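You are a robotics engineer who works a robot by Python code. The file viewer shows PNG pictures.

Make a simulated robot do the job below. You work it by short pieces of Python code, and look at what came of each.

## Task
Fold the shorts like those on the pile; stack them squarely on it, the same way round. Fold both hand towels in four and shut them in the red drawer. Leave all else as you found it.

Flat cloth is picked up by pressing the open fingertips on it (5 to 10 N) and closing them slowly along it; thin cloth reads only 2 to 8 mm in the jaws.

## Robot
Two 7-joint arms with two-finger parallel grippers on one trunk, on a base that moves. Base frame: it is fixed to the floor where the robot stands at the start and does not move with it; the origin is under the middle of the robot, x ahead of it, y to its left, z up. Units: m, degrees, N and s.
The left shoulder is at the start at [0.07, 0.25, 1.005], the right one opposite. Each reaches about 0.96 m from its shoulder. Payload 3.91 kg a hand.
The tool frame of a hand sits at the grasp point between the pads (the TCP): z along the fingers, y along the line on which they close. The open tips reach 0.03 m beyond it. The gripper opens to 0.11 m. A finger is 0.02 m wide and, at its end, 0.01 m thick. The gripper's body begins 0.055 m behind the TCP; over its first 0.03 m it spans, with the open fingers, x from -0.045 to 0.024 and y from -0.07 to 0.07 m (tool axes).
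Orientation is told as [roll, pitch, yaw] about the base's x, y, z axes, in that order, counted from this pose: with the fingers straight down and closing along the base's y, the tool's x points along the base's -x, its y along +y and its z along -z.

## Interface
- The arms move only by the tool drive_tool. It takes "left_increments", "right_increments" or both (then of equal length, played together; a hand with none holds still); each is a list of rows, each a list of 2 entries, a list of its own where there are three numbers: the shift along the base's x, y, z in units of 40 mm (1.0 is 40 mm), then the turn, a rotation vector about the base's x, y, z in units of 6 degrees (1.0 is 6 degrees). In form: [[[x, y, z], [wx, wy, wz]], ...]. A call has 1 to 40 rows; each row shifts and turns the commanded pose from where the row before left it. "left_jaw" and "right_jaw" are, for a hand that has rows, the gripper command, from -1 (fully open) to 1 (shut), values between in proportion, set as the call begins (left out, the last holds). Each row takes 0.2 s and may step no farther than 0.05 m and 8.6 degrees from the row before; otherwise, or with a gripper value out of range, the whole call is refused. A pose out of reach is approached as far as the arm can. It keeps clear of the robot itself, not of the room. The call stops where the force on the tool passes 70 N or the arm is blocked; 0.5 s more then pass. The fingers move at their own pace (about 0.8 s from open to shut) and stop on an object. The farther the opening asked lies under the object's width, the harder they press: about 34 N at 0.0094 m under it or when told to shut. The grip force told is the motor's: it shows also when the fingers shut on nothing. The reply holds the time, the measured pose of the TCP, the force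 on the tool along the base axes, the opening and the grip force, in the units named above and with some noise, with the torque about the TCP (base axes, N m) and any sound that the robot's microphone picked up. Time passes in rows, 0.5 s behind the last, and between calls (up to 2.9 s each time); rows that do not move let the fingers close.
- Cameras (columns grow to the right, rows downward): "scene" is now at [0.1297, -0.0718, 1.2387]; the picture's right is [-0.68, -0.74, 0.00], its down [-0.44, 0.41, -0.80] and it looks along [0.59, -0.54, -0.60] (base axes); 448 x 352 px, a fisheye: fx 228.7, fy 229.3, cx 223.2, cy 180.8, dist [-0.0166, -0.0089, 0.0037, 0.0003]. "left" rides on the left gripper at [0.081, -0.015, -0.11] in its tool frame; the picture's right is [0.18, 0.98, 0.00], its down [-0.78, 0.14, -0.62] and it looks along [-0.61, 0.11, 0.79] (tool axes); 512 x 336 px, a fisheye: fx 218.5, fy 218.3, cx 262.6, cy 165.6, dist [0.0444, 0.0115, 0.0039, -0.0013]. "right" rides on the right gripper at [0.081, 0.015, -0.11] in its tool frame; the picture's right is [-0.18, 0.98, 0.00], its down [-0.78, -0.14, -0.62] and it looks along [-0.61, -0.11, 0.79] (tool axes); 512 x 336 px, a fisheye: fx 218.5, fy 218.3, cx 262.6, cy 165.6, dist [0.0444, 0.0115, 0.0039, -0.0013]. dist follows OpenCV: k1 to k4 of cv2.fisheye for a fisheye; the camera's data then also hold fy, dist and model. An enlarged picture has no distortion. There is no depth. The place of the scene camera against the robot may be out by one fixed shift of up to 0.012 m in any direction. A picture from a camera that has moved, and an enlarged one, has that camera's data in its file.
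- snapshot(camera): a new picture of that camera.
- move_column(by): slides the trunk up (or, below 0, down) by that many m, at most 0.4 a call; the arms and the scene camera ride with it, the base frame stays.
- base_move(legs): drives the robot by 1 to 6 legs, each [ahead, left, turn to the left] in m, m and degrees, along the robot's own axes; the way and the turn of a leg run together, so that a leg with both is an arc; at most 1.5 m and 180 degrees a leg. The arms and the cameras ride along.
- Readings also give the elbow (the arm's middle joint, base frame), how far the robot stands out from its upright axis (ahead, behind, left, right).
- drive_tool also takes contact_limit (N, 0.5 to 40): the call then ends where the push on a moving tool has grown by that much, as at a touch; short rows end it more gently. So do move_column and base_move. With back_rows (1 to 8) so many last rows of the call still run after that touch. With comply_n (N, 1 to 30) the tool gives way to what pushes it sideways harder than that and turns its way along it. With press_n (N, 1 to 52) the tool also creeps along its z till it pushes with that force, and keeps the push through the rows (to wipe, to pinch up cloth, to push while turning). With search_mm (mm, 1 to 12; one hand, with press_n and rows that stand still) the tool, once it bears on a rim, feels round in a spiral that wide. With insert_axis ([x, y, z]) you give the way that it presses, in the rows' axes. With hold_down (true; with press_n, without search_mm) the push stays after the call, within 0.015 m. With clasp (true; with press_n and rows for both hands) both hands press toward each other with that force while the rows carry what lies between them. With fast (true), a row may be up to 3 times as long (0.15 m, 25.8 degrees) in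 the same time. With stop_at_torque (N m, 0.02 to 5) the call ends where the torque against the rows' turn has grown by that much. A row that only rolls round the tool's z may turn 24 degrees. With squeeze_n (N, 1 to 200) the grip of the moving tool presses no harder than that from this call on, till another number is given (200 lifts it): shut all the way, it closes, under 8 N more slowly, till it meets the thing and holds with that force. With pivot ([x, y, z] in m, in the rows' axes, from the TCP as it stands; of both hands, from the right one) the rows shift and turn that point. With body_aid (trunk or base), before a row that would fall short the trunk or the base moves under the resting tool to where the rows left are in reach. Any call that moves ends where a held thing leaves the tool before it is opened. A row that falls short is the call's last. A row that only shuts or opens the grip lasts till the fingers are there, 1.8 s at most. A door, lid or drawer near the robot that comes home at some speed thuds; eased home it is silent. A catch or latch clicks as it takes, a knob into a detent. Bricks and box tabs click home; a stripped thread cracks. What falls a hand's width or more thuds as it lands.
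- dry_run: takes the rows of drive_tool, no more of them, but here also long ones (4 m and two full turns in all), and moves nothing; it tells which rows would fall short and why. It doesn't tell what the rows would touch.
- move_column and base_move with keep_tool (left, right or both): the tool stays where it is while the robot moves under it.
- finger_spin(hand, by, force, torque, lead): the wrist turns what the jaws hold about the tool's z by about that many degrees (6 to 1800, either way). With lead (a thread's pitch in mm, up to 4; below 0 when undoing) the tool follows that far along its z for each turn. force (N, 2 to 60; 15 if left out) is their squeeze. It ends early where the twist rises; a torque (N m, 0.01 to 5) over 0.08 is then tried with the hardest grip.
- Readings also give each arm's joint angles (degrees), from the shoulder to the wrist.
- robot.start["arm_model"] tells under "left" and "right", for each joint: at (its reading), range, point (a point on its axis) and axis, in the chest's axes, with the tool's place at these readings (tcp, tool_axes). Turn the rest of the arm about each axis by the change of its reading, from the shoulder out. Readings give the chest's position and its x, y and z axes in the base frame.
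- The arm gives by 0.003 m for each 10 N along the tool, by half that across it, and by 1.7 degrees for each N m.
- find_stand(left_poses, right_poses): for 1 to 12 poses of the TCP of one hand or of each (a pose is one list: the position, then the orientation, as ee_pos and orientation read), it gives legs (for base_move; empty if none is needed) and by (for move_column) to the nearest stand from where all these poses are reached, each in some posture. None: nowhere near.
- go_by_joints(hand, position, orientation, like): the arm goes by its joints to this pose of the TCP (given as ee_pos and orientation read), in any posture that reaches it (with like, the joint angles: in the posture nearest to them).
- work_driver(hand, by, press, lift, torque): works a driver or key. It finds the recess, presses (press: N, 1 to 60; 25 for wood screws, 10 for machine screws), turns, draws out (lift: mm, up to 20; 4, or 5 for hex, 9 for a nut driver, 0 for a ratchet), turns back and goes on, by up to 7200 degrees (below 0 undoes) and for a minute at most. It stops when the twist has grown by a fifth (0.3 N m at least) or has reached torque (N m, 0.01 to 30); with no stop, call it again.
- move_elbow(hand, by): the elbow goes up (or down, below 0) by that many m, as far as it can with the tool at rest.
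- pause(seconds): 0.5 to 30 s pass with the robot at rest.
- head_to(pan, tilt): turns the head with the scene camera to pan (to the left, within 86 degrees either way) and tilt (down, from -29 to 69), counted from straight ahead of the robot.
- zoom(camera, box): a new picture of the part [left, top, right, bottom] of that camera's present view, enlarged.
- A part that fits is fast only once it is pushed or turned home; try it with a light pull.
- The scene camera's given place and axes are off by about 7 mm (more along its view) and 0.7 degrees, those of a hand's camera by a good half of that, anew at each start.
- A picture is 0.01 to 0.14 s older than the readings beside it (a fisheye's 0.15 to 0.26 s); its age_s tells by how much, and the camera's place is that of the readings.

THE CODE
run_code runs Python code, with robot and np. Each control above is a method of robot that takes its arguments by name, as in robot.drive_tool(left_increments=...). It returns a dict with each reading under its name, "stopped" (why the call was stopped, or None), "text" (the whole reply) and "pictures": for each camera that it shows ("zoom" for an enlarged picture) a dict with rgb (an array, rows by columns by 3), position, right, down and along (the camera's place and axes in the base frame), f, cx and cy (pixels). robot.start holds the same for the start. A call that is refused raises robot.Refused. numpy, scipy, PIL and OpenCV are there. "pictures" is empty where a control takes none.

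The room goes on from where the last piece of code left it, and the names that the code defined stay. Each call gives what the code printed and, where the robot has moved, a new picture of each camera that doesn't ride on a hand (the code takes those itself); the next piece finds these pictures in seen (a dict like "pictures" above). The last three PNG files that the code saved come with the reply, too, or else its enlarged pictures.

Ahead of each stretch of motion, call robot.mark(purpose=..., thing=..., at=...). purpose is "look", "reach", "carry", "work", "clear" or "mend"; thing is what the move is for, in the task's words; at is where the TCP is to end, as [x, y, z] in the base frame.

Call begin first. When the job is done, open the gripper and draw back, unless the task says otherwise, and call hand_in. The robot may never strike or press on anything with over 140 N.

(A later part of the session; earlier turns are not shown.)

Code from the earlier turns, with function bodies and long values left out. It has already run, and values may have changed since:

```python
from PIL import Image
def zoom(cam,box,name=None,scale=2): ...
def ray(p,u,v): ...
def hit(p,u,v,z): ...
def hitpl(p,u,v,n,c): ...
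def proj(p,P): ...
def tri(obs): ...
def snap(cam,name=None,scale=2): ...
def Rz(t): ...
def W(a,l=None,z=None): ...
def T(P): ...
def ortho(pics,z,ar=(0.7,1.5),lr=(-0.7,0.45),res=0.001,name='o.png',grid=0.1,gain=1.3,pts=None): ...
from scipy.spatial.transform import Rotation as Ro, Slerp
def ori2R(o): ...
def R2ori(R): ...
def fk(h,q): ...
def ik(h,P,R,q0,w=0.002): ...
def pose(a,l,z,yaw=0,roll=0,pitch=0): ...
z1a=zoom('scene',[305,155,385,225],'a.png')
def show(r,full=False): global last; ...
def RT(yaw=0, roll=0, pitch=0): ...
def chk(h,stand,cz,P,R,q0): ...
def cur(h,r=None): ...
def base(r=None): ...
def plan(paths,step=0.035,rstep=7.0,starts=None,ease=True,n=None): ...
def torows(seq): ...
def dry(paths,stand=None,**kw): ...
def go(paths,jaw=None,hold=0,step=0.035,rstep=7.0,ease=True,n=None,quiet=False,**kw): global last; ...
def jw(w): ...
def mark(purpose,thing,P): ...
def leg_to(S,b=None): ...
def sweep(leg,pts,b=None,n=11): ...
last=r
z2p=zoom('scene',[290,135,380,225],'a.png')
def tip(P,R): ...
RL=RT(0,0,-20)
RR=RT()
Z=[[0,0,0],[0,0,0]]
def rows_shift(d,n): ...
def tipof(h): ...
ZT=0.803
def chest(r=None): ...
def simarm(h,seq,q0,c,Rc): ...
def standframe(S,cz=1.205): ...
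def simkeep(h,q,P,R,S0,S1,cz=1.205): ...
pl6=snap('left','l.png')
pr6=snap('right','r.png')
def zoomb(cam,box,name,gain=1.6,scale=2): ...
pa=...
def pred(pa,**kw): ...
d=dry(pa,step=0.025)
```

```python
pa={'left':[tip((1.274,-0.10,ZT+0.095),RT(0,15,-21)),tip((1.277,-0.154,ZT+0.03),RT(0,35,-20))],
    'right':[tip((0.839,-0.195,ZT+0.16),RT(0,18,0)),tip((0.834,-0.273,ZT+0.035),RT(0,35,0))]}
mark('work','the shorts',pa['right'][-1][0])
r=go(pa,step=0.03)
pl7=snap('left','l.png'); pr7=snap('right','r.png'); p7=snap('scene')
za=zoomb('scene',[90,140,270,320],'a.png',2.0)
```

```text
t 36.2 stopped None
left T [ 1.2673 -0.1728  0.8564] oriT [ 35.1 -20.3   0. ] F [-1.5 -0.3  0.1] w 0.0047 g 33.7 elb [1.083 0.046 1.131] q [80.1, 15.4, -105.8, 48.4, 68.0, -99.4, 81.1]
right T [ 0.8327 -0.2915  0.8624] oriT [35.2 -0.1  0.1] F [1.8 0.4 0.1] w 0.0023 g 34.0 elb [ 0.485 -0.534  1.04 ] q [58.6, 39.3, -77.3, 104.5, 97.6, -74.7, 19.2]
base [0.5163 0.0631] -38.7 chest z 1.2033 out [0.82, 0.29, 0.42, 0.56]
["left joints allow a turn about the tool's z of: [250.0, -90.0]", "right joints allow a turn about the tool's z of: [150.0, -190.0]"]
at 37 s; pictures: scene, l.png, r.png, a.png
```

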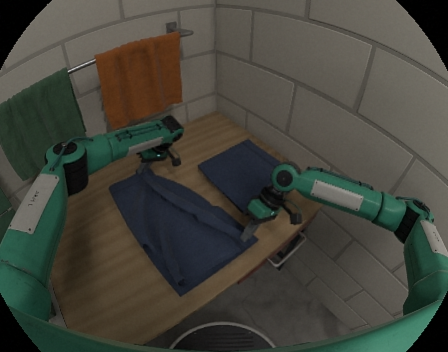

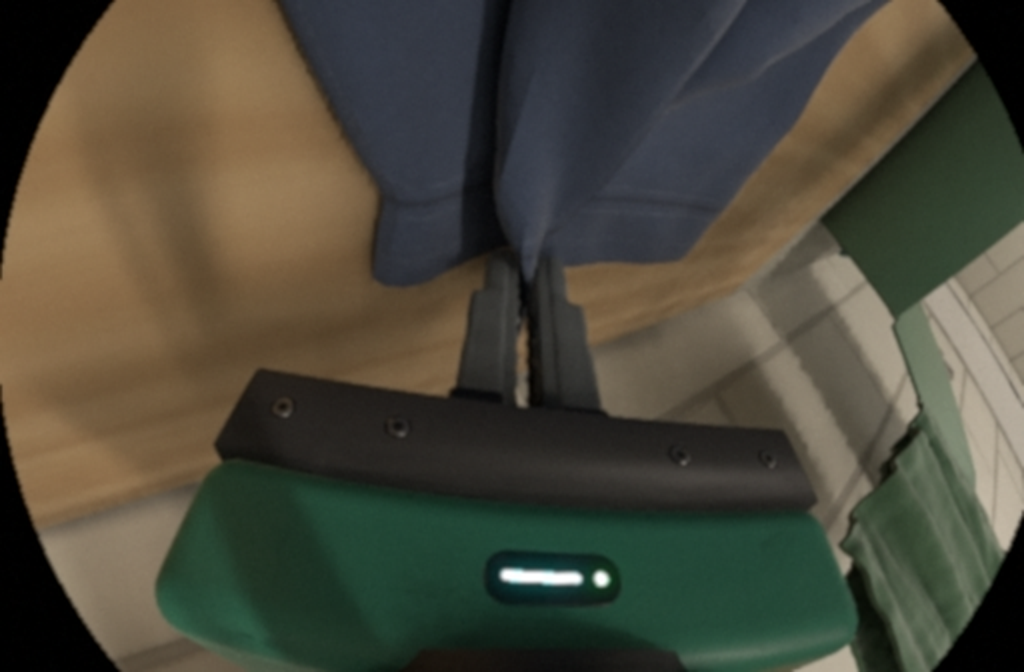

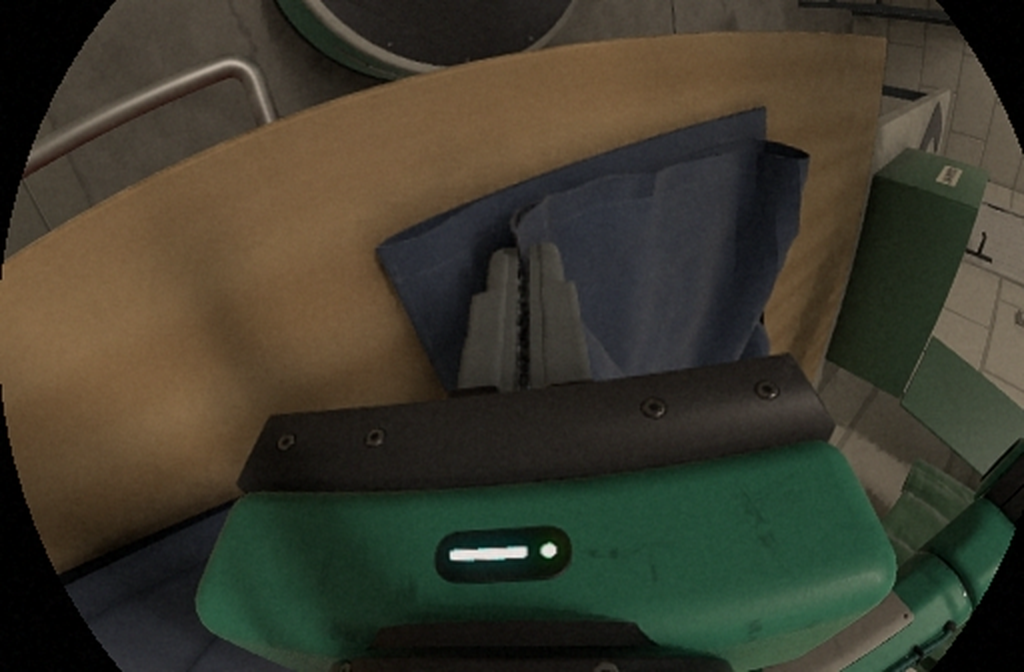

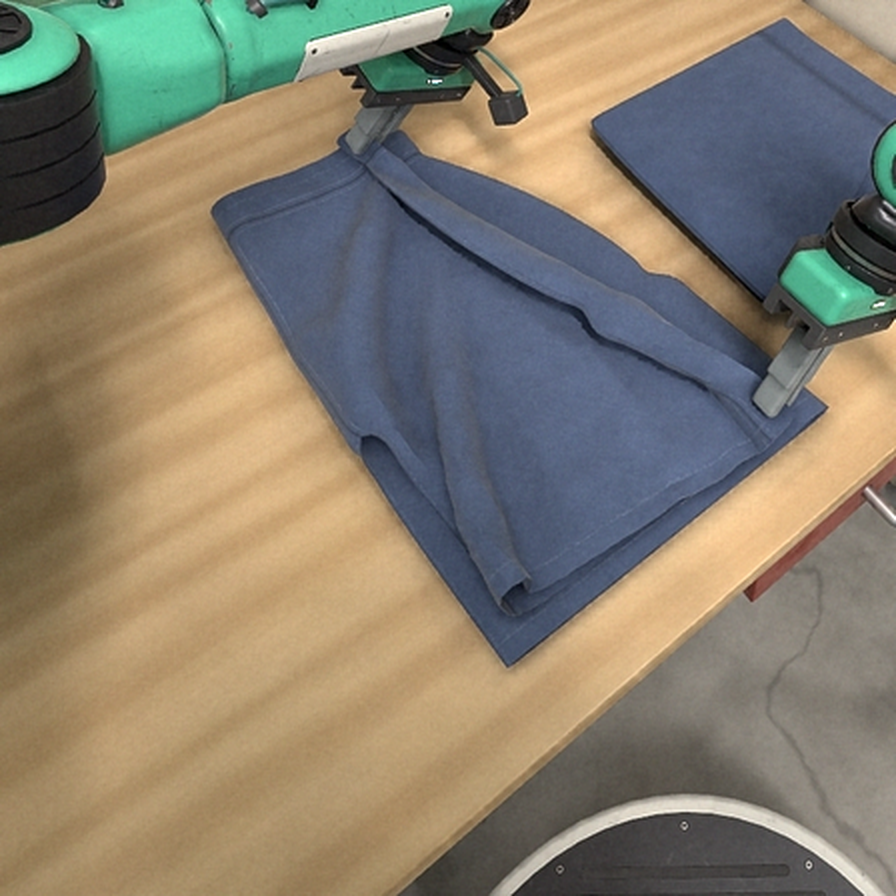

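```python
ortho([p7,za],0.805,name='o.png',ar=(0.72,1.42),lr=(-0.68,0.15),res=0.0008,gain=2.0,grid=0.05)
```

```text
at 37 s; pictures: o.png
```

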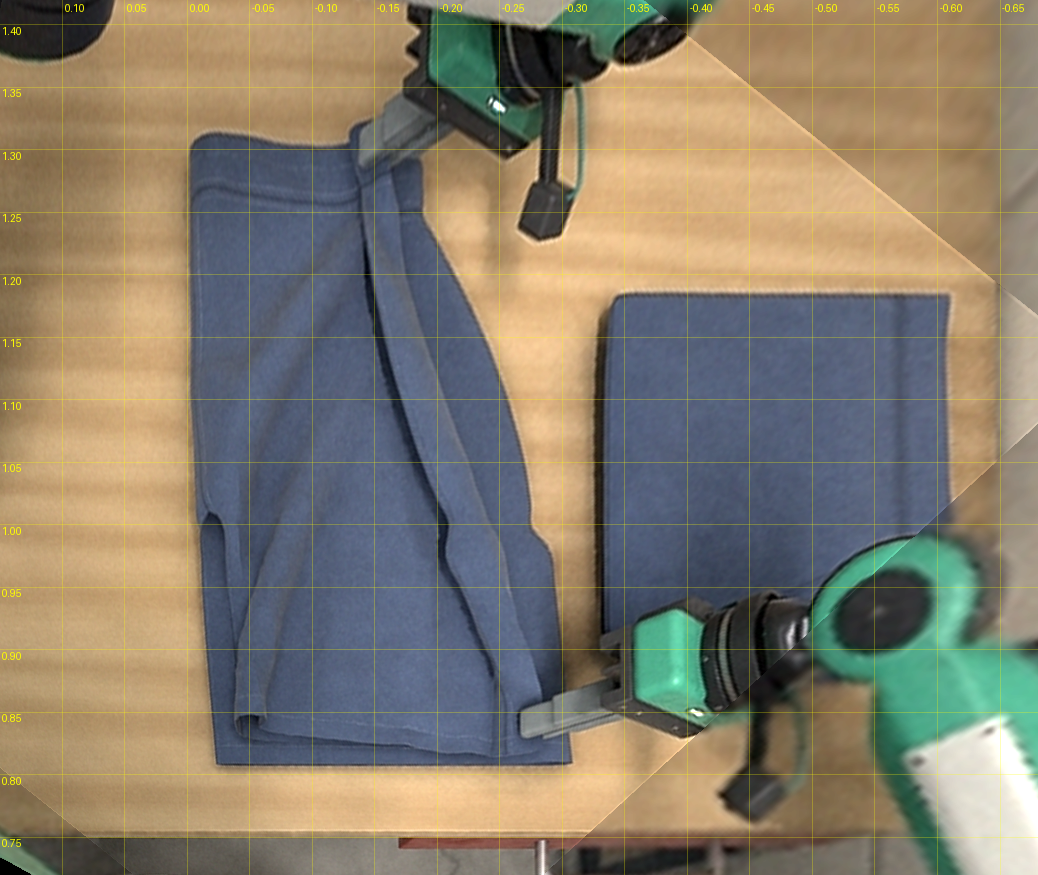

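```python
RLe=RT(0,35,-20); RRe=RT(0,35,0)
pa={'left':[tip((1.267,-0.156,ZT+0.026),RLe)],'right':[tip((0.824,-0.274,ZT+0.028),RRe)]}
r=go(pa,step=0.008,quiet=True)
pa={'left':[tip((1.267,-0.158,ZT+0.03),RLe),tip((1.262,-0.175,ZT+0.04),RLe),tip((1.235,-0.22,ZT+0.085),RT(0,25,-20))],
    'right':[tip((0.824,-0.276,ZT+0.032),RRe),tip((0.824,-0.293,ZT+0.042),RRe),tip((0.83,-0.325,ZT+0.10),RT(0,20,0))]}
mark('clear','the shorts',pa['right'][-1][0])
pl=plan(pa,step=0.02)
r=show(robot.drive_tool(left_increments=[Z]*2+torows(pl['left']),right_increments=[Z]*2+torows(pl['right']),left_jaw=jw(0.035),right_jaw=jw(0.035)))
p8=snap('scene'); za=zoomb('scene',[90,140,270,320],'a.png',2.0)
ortho([p8,za],0.805,name='o.png',ar=(0.72,1.42),lr=(-0.68,0.15),res=0.0008,gain=2.0,grid=0.05)
```

```text
t 39.8 stopped None
left T [ 1.2254 -0.2326  0.9134] oriT [ 24.8 -19.9   0.3] F [ 0.  -0.1  0.1] w 0.0347 g 0.0 elb [1.087 0.043 1.164] q [84.6, 15.5, -101.0, 57.6, 70.1, -99.1, 86.4]
right T [ 0.8292 -0.336   0.9319] oriT [20.   0.   0.2] F [ 0.2  0.2 -0.2] w 0.0355 g 0.0 elb [ 0.49  -0.553  1.094] q [68.4, 41.4, -77.1, 110.1, 91.9, -84.4, 27.3]
base [0.5163 0.0631] -38.7 chest z 1.204 out [0.8, 0.29, 0.42, 0.57]
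["left joints allow a turn about the tool's z of: [260.0, -90.0]", "right joints allow a turn about the tool's z of: [140.0, -190.0]"]
at 40 s; pictures: scene, a.png, o.png
```

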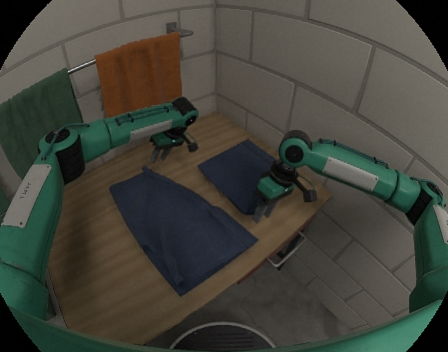

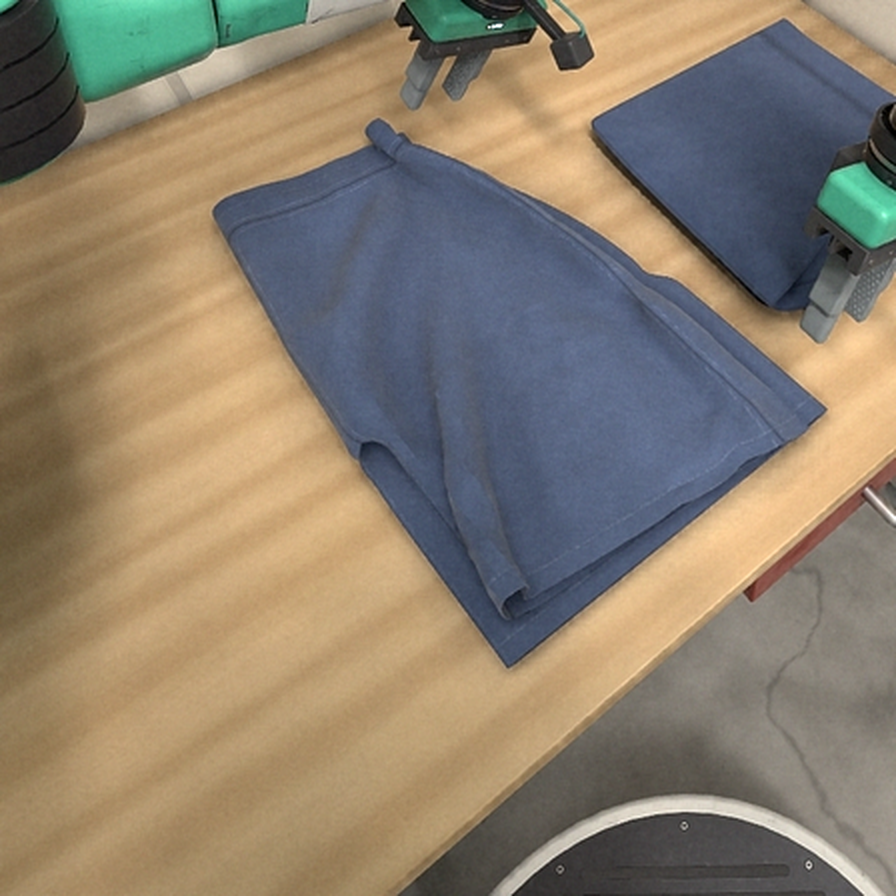

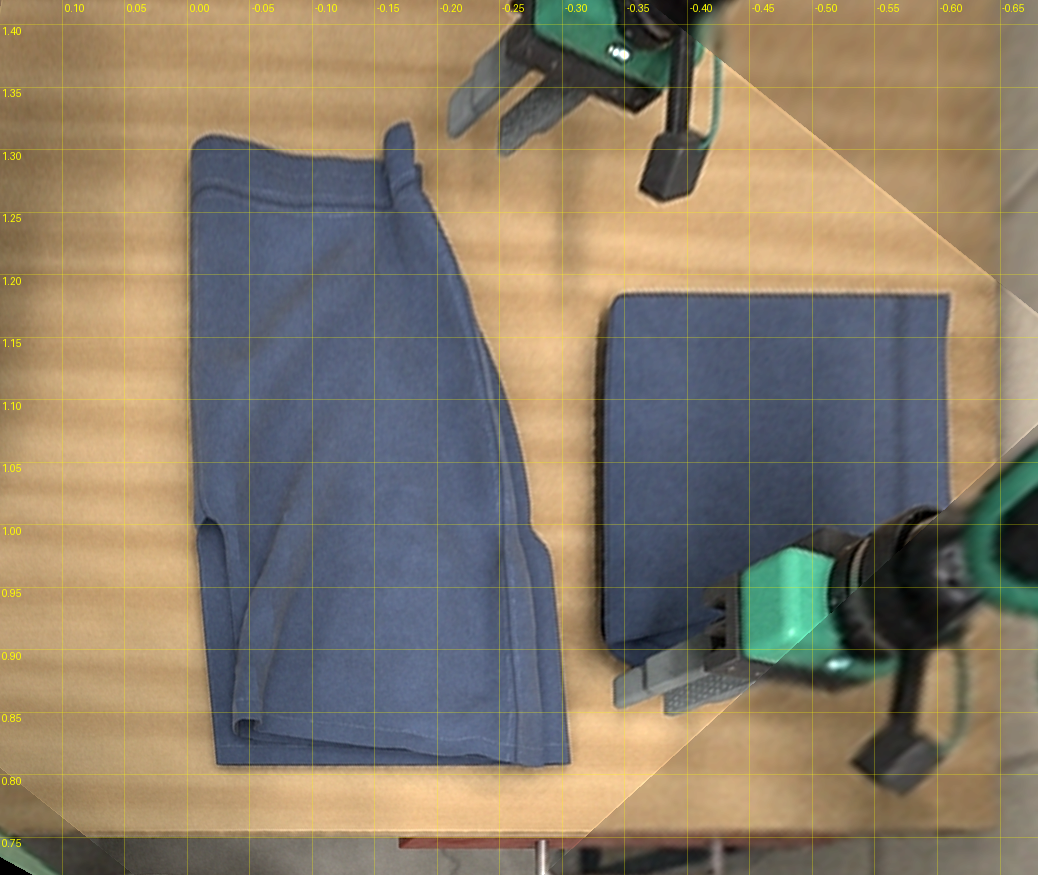

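```python
za1=zoomb('scene',[105,145,185,215],'a.png',2.0)
za2=zoomb('scene',[150,235,230,300],'b.png',2.0)
pl8=snap('left'); zb=zoomb('left',[230,20,430,200],'c.png',1.6)
```

```text
at 40 s; pictures: a.png, b.png, c.png
```

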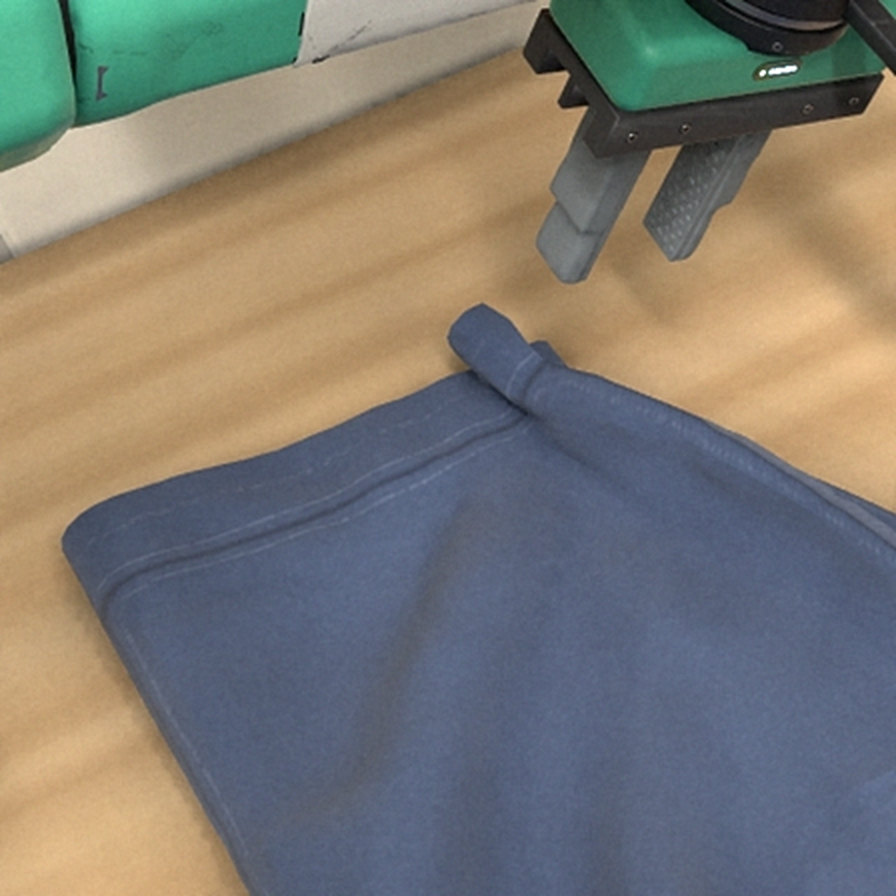

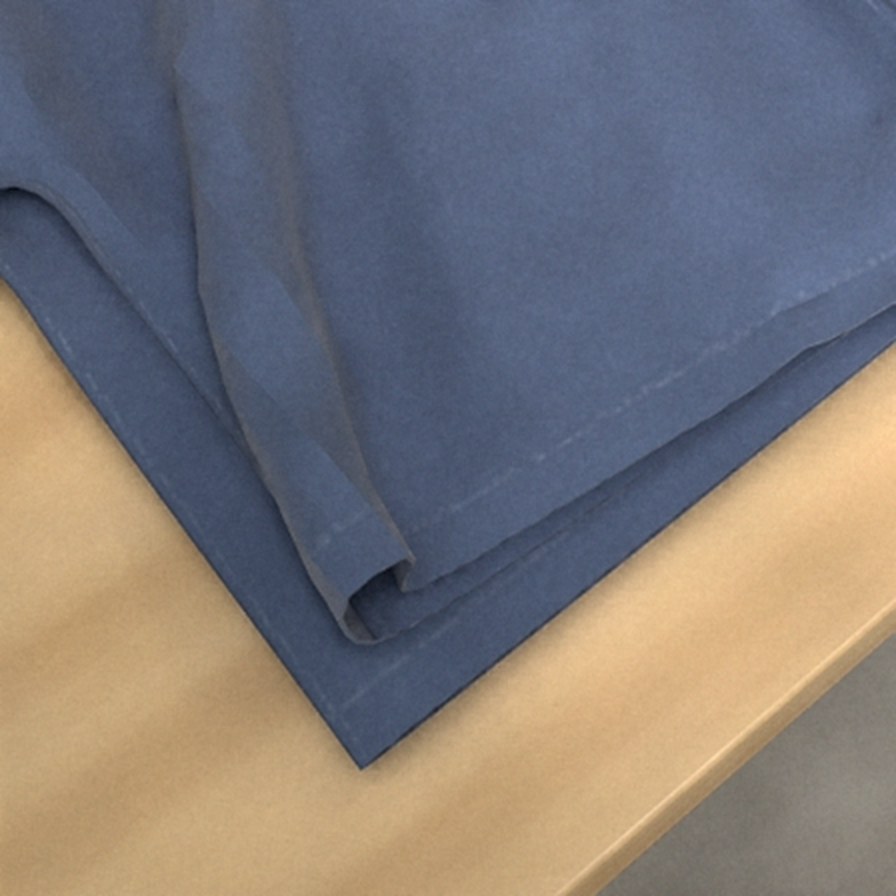

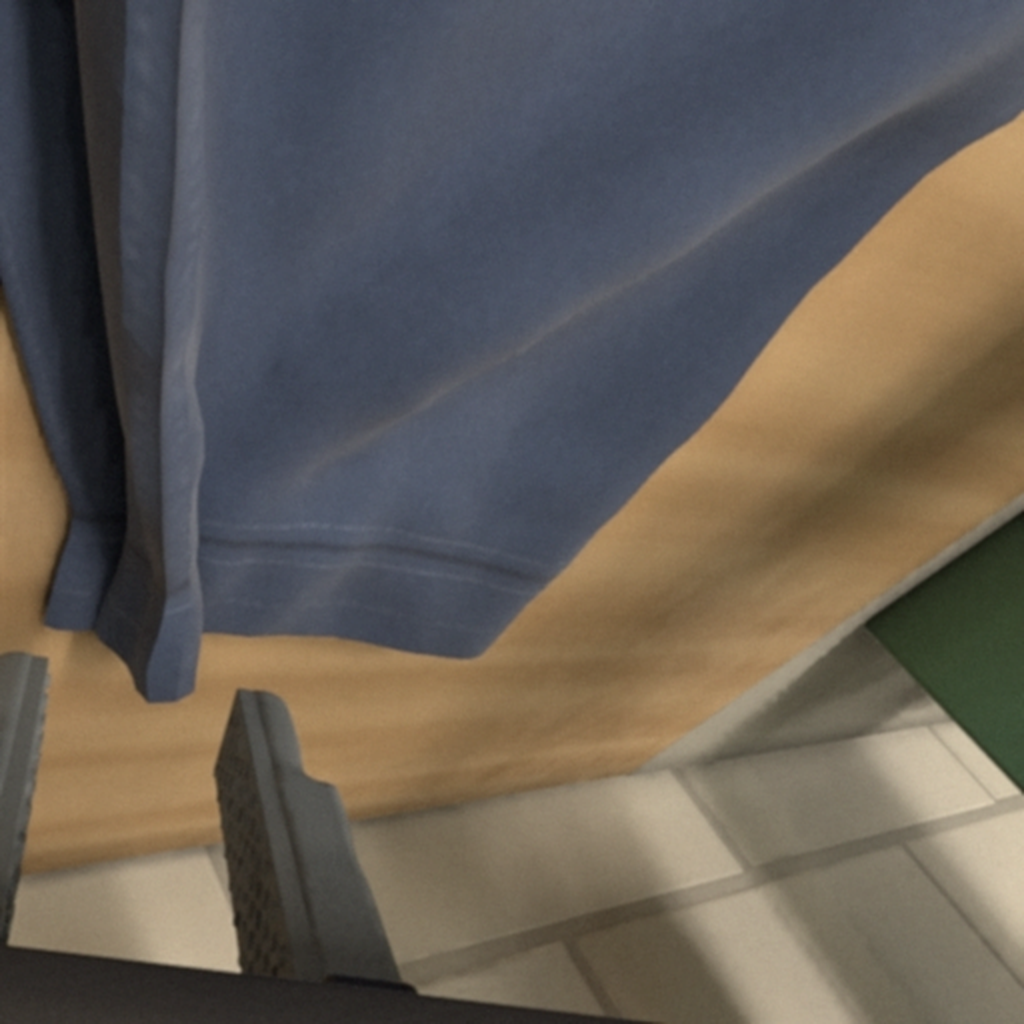

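```python
z8p=zoomb('scene',[190,130,300,230],'a.png',1.8)
pr8=snap('right','r.png')
for n,(a,b) in dict(farL=((150,266),(64,283)),farR=((585,299),(472,198)),waistN=((725,492),(718,430)),hem1=((669,607),(751,615)),hem2=((656,635),(755,658)),nearL=((254,549),(358,694))).items():
    X,e=tri([(z1a,a[0]/2,a[1]/2),(z2p,b[0]/2,b[1]/2)]); print(n,T(X),e)
AF=1.02
RLp=RT(-90); RRp=RT(90)
seqs={'left':[tip((1.13,-0.13,ZT+0.11),RT(-45,10,-8)),tip((AF,-0.06,ZT+0.035),RLp),tip((AF,-0.06,ZT),RLp),tip((AF,-0.06,ZT+0.27),RLp),tip((1.10,-0.30,ZT+0.30),RT(-135,-25)),tip((1.135,-0.585,ZT+0.29),RT(-180,-50)),tip((1.135,-0.37,ZT+0.05),RT(-180,-50))],
      'right':[tip((0.93,-0.28,ZT+0.11),RT(45,10)),tip((AF,-0.247,ZT+0.035),RRp),tip((AF,-0.247,ZT),RRp),tip((AF,-0.247,ZT+0.27),RRp),tip((0.968,-0.432,ZT+0.30),RT(45,-20)),tip((0.948,-0.585,ZT+0.29),RT(0,-38)),tip((0.948,-0.37,ZT+0.05),RT(0,-38))]}
for k in (3,4,6,7):
    pred({h:w[:k] for h,w in seqs.items()},step=0.045,ease=False)
d=dry(seqs)
```

```text
farL [ 1.1621 -0.3298  0.827 ] [0.0005, 0.0005]
farR [ 1.1662 -0.5881  0.8249] [0.0006, 0.0006]
waistN [ 0.9809 -0.5879  0.8249] [0.0, 0.0]
hem1 [ 0.8855 -0.5223  0.8215] [0.0001, 0.0001]
hem2 [ 0.8674 -0.5103  0.818 ] [0.0, 0.0]
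nearL [ 0.8965 -0.3277  0.8228] [0.0005, 0.0005]
left err 0.000 elbow min [1.088 0.039 1.133] max [1.13  0.284 1.183] end [1.119 0.28  1.133] wrist end [ 1.02  -0.06   1.023] q [  76.   50. -103.  117.   71.  -74.   19.]
right err 0.000 elbow min [ 0.492 -0.554  1.085] max [ 0.705 -0.431  1.115] end [ 0.704 -0.431  1.085] wrist end [ 1.02  -0.247  1.023] q [ 73.   6. -93.  76.  74. -81. -57.]
left err 0.000 elbow min [1.088 0.039 1.133] max [1.13  0.296 1.25 ] end [1.12  0.294 1.25 ] wrist end [ 1.02  -0.06   1.293] q [100.  52. -87. 122. 101. -96.  19.]
right err 0.000 elbow min [ 0.492 -0.554  1.084] max [ 0.715 -0.431  1.223] end [ 0.715 -0.445  1.223] wrist end [ 1.02  -0.247  1.293] q [  92.    7.  -80.   81.   91. -101.  -54.]
left err 0.000 elbow min [ 1.012 -0.069  1.134] max [1.13  0.297 1.25 ] end [ 1.012 -0.069  1.195] wrist end [ 1.135 -0.416  1.234] q [  88.   -4.  -74.   32.   91.  -49. -112.]
right err 0.000 elbow min [ 0.492 -0.554  1.085] max [ 0.715 -0.431  1.259] end [ 0.589 -0.537  1.244] wrist end [ 0.948 -0.45   1.266] q [  96.   29.  -90.   84.   58. -103.   11.]
left err 0.000 elbow min [ 1.011 -0.07   1.062] max [1.13  0.297 1.25 ] end [1.101 0.161 1.062] wrist end [ 1.135 -0.201  0.994] q [ 66.  31. -83.  80.  74. -31. -95.]
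right err 0.000 elbow min [ 0.492 -0.554  1.085] max [ 0.715 -0.431  1.259] end [ 0.673 -0.47   1.105] wrist end [ 0.948 -0.235  1.026] q [  76.   13.  -99.   93.   48. -105.   43.]
dry 57 rows: every row is in reach
at 40 s; pictures: scene, a.png, r.png
```

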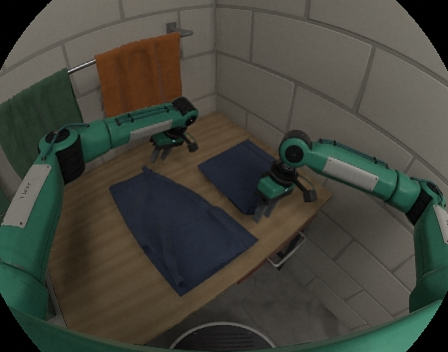

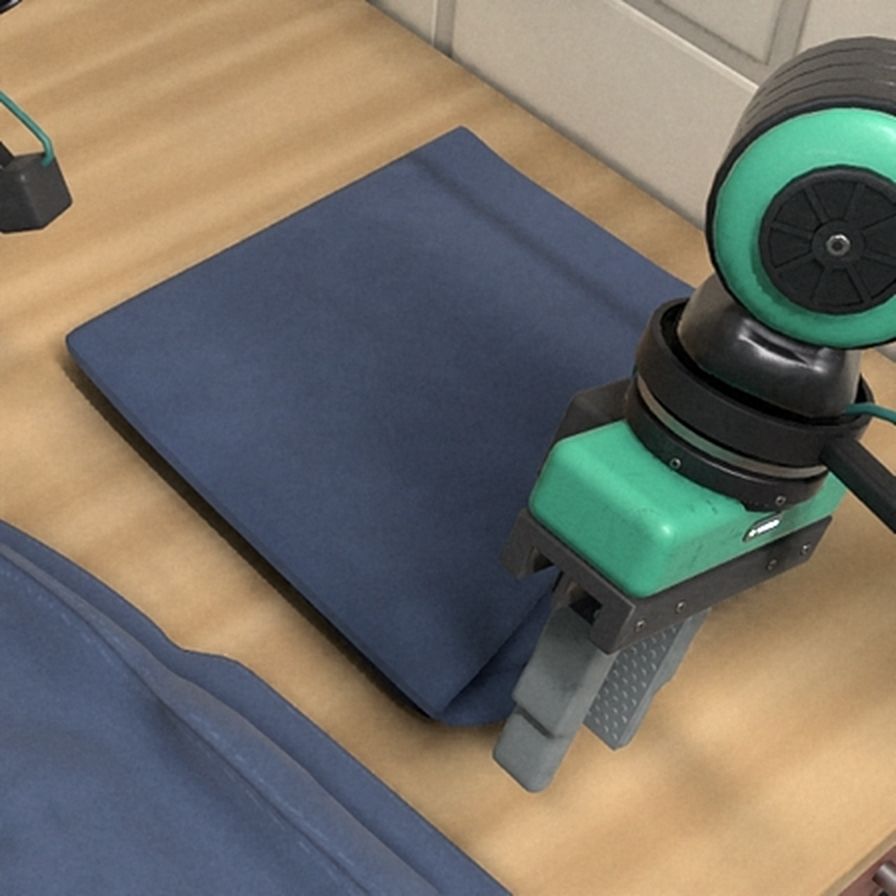

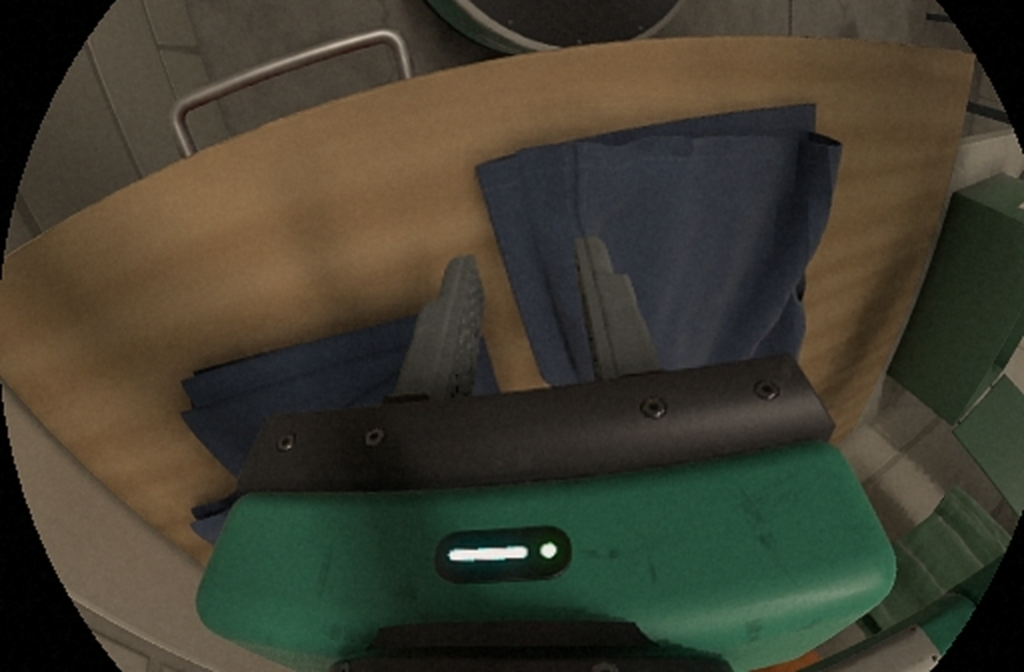

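```python
pa={h:w[:2] for h,w in seqs.items()}
mark('reach','the shorts',pa['right'][-1][0])
r=go(pa,jaw={'left':jw(0.08),'right':jw(0.08)},step=0.04,rstep=8)
pl9=snap('left','l.png'); pr9=snap('right','r.png')
fp=[tipof(h)+np.array([s*0.045,0,0]) for h in ('left','right') for s in (-1,1)]
ortho([pl9],0.812,name='o1.png',ar=(0.85,1.2),lr=(-0.38,0.07),res=0.0008,gain=1.8,grid=0.05,pts=fp)
ortho([pr9],0.812,name='o2.png',ar=(0.85,1.2),lr=(-0.38,0.07),res=0.0008,gain=2.0,grid=0.05,pts=fp)
def side(names,out):
    ims=[Image.open(n) for n in names]; o=Image.new('RGB',(sum(i.width for i in ims),max(i.height for i in ims))); x=0
    for i in ims: o.paste(i,(x,0)); x+=i.width
    o.save(out)
side(['o1.png','o2.png'],'o.png')
for n in ('l.png','r.png','o.png'): Image.open(n).save(n)
```

```text
t 44.0 stopped None
left T [ 1.021  -0.0602  0.8686] oriT [ -0.2  -0.1 -90.2] F [0.  0.  0.2] w 0.0796 g 0.1 elb [1.118 0.288 1.149] q [78.8, 51.0, -100.3, 119.4, 74.1, -77.0, 19.1]
right T [ 1.0203 -0.2465  0.8672] oriT [ 0.1 -0.2 89.8] F [ 0.   0.2 -0.1] w 0.08 g 0.0 elb [ 0.702 -0.436  1.102] q [75.3, 6.8, -91.4, 78.7, 76.3, -84.0, -55.5]
base [0.5163 0.0631] -38.7 chest z 1.2035 out [0.64, 0.29, 0.62, 0.34]
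["left joints allow a turn about the tool's z of: [190.0, -160.0]", "right joints allow a turn about the tool's z of: [250.0, -110.0]"]
at 44 s; pictures: scene, l.png, r.png, o.png
```

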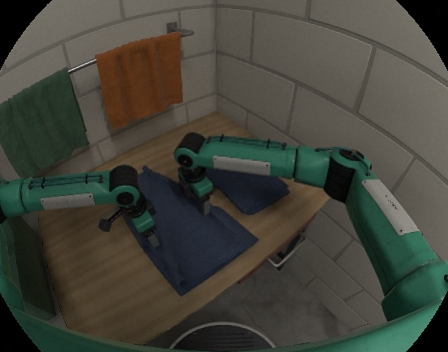

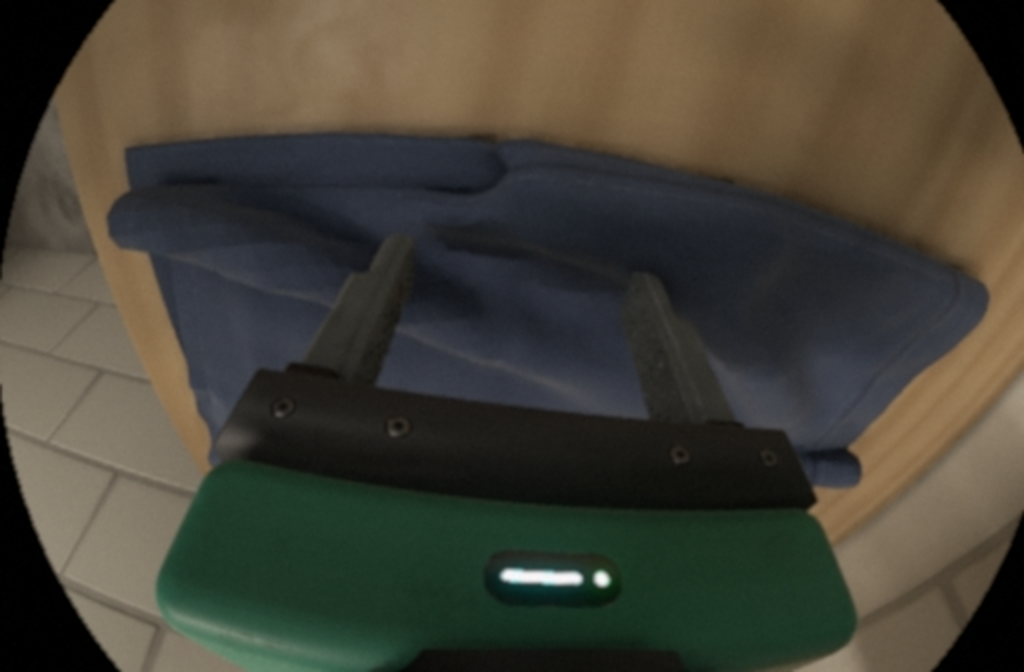

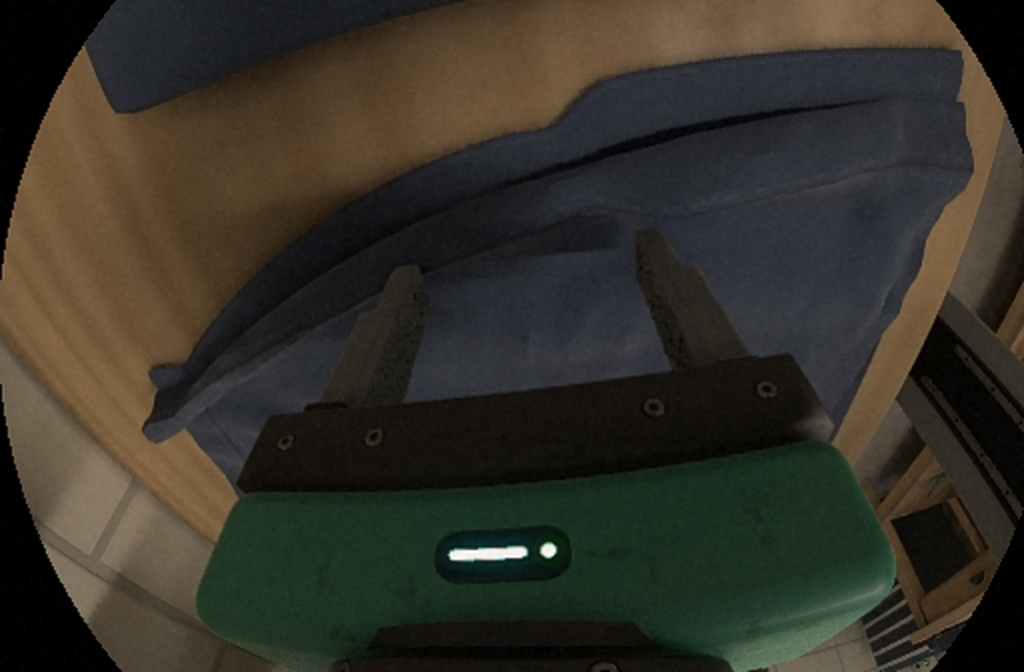

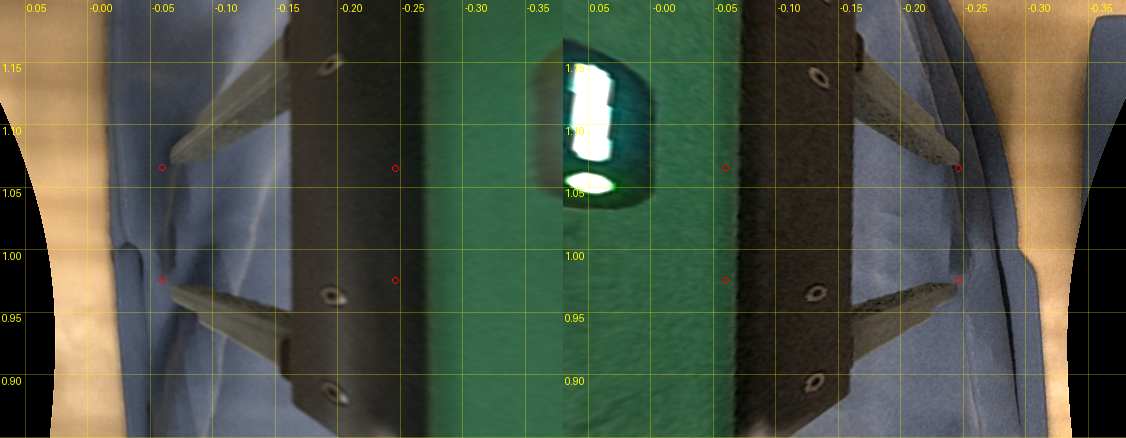

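```python
dl=np.array([1.02,-0.056,ZT+0.02])-tipof('left'); dr=np.array([1.02,-0.256,ZT+0.02])-tipof('right')
mark('reach','the shorts',(1.02,-0.256,0.836))
r=show(robot.drive_tool(left_increments=rows_shift(dl,1)+[Z]*8,right_increments=rows_shift(dr,1)+[Z]*8,press_n=9))
print(tipof('left'),tipof('right'))
pl10=snap('left'); pr10=snap('right')
if min(r['left_ft_force'][2],r['right_ft_force'][2])>6:
    mark('work','the shorts',(1.02,-0.256,0.836))
    r=show(robot.drive_tool(left_increments=[Z]*7,right_increments=[Z]*7,left_jaw=1,right_jaw=1,press_n=9,squeeze_n=30))
    print(tipof('left'),tipof('right'))
pl11=snap('left','l.png'); pr11=snap('right','r.png'); p11=snap('scene'); za=zoomb('scene',[90,140,270,320],'a.png',2.0)
```

```text
t 45.9 stopped None
left T [ 1.0191 -0.0562  0.8359] oriT [  0.1  -0.1 -90.1] F [-0.1  1.7  9.2] w 0.0796 g 0.1 elb [1.115 0.286 1.132] q [75.4, 50.5, -101.6, 117.7, 70.3, -74.6, 19.2]
right T [ 1.0206 -0.2569  0.8402] oriT [ 0.  -0.2 89.8] F [-0.5 -0.4  9.2] w 0.08 g 0.4 elb [ 0.698 -0.435  1.088] q [73.2, 6.9, -92.2, 76.3, 74.7, -81.9, -57.6]
base [0.5162 0.0632] -38.7 chest z 1.2037 out [0.65, 0.29, 0.62, 0.34]
["left joints allow a turn about the tool's z of: [190.0, -160.0]", "right joints allow a turn about the tool's z of: [260.0, -110.0]"]
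[ 1.0192 -0.0563  0.8059] [ 1.0206 -0.2568  0.8102]
t 49.4 stopped None
left T [ 1.0191 -0.0572  0.8372] oriT [ -0.2  -0.2 -90.3] F [-0.8 -0.8  9.3] w 0.0074 g 27.7 elb [1.115 0.286 1.132] q [75.4, 50.5, -101.3, 117.6, 70.7, -74.5, 18.9]
right T [ 1.0208 -0.256   0.8422] oriT [-0.2  0.  90.2] F [-0.8  0.3  8.6] w 0.0113 g 26.5 elb [ 0.698 -0.435  1.089] q [73.3, 6.9, -92.1, 76.5, 74.5, -82.1, -57.7]
base [0.5163 0.0631] -38.7 chest z 1.2036 out [0.65, 0.29, 0.62, 0.34]
["left joints allow a turn about the tool's z of: [190.0, -160.0]", "right joints allow a turn about the tool's z of: [260.0, -110.0]"]
[ 1.019  -0.0573  0.8072] [ 1.0209 -0.256   0.8122]
at 49 s; pictures: scene, l.png, r.png, a.png
```

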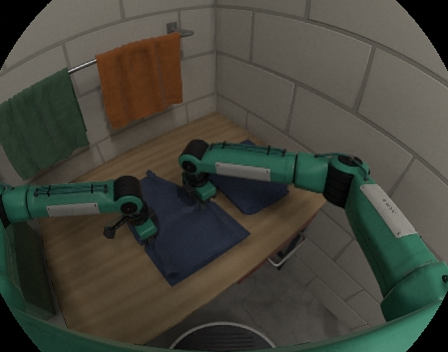

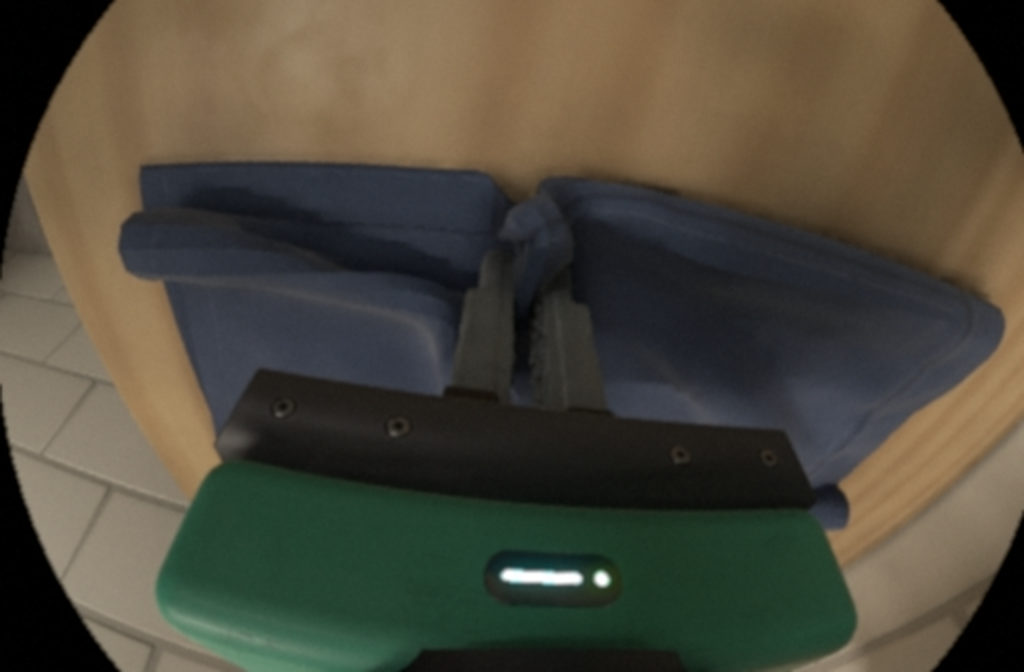

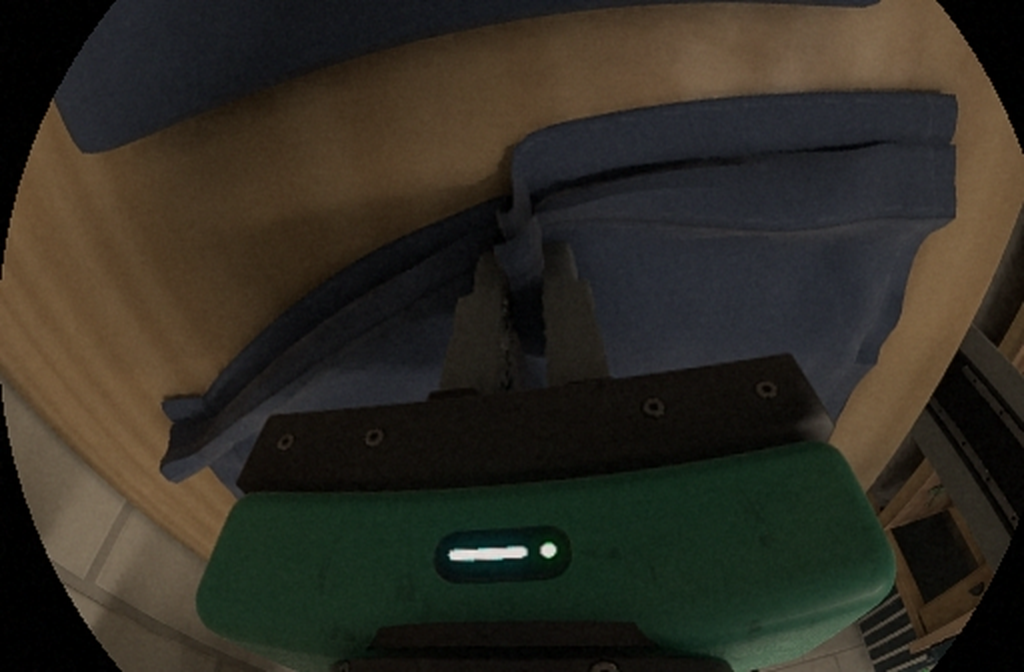

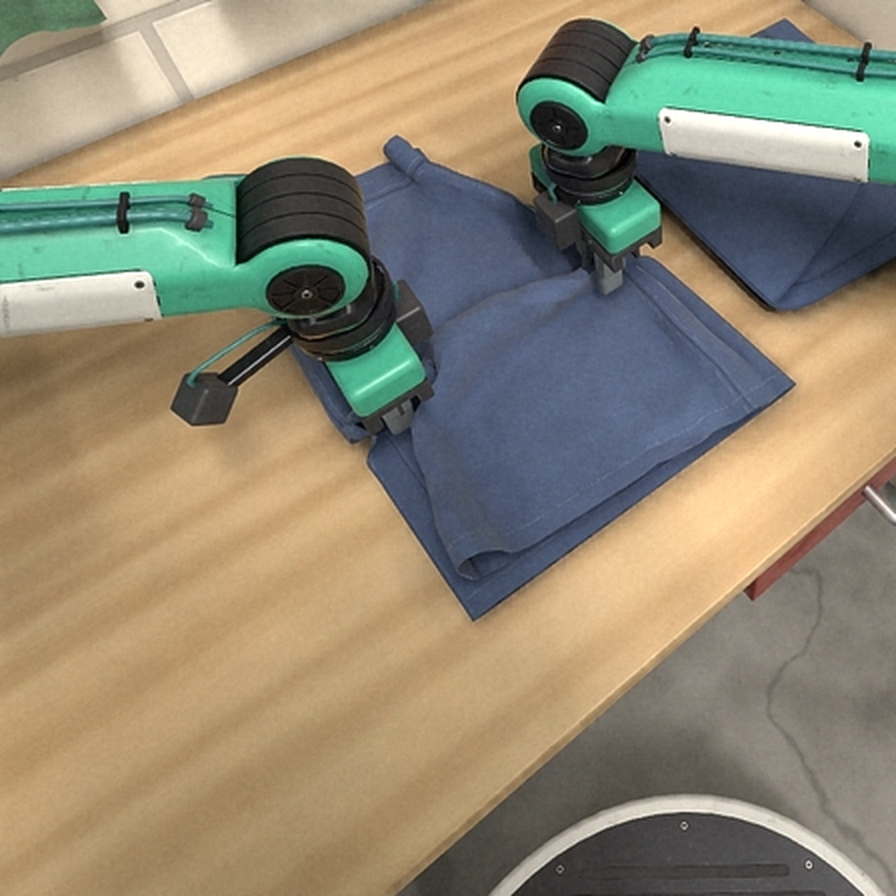

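```python
print('pile far-left corner',T(hit(pr9,125/2,113/2,0.828)),T(hit(pr11,90/2,153/2,0.828)))
def pair(mid,ang,h,rl,rr,half=0.0995):
    u=np.array([-np.sin(np.radians(ang)),np.cos(np.radians(ang)),0]); m=np.array([mid[0],mid[1],ZT+h])
    def Rt(y0,t): return Rz(np.radians(ang))@Ro.from_euler('y',t,degrees=True).as_matrix()@RT(y0)
    return tip(m+half*u,Rt(-90,-rl)),tip(m-half*u,Rt(90,-rr))
wp=[pair((1.02,-0.1565),0,0.12,0,0),pair((1.02,-0.16),0,0.26,0,0),pair((1.025,-0.27),-40,0.305,20,16),pair((1.031,-0.45),-80,0.315,42,33),pair((1.033,-0.565),-90,0.305,50,38)]
pa={'left':[w[0] for w in wp],'right':[w[1] for w in wp]}
print(pa['left'][-1][1][:,2],R2ori(pa['left'][-1][1]),R2ori(pa['right'][-1][1]))
pred(pa,step=0.045,ease=False); d=dry(pa)
if 'every row' in d['text']:
    mark('carry','the shorts',pa['right'][-1][0])
    r=go(pa,step=0.03,rstep=6)
    pl12=snap('left','l.png'); pr12=snap('right','r.png'); p12=snap('scene','s.png',3)
```

```text
pile far-left corner [ 1.1635 -0.3515  0.828 ] [ 1.1658 -0.3511  0.828 ]
[ 0.     -0.766  -0.6428] [  50.    0. -180.] [-38.   0.  -0.]
left err 0.000 elbow min [ 1.033 -0.043  1.13 ] max [1.126 0.299 1.264] end [ 1.033 -0.043  1.197] wrist end [ 1.133 -0.396  1.249] q [  88.    0.  -74.   41.   89.  -50. -106.]
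right err 0.000 elbow min [ 0.58  -0.537  1.088] max [ 0.708 -0.434  1.252] end [ 0.58  -0.537  1.249] wrist end [ 0.934 -0.43   1.281] q [  97.   30.  -89.   88.   59. -106.   13.]
dry 28 rows: every row is in reach
t 57.2 stopped None
left T [ 1.1333 -0.5413  1.1237] oriT [  49.6   -0.3 -179.5] F [-1.2 -0.2 -1.4] w 0.007 g 28.1 elb [ 1.038 -0.036  1.197] q [88.0, 2.1, -74.5, 43.9, 88.0, -50.2, -103.7]
right T [ 0.9327 -0.5469  1.1263] oriT [-37.9  -0.2  -0. ] F [ 1.   0.1 -1.1] w 0.0082 g 34.2 elb [ 0.574 -0.537  1.276] q [101.7, 30.4, -95.9, 89.9, 63.7, -102.3, 16.5]
base [0.5163 0.0631] -38.7 chest z 1.2054 out [0.88, 0.29, 0.33, 0.51]
["left joints allow a turn about the tool's z of: [60.0, -270.0]", "right joints allow a turn about the tool's z of: [160.0, -190.0]"]
at 58 s; pictures: scene, l.png, r.png, s.png
```

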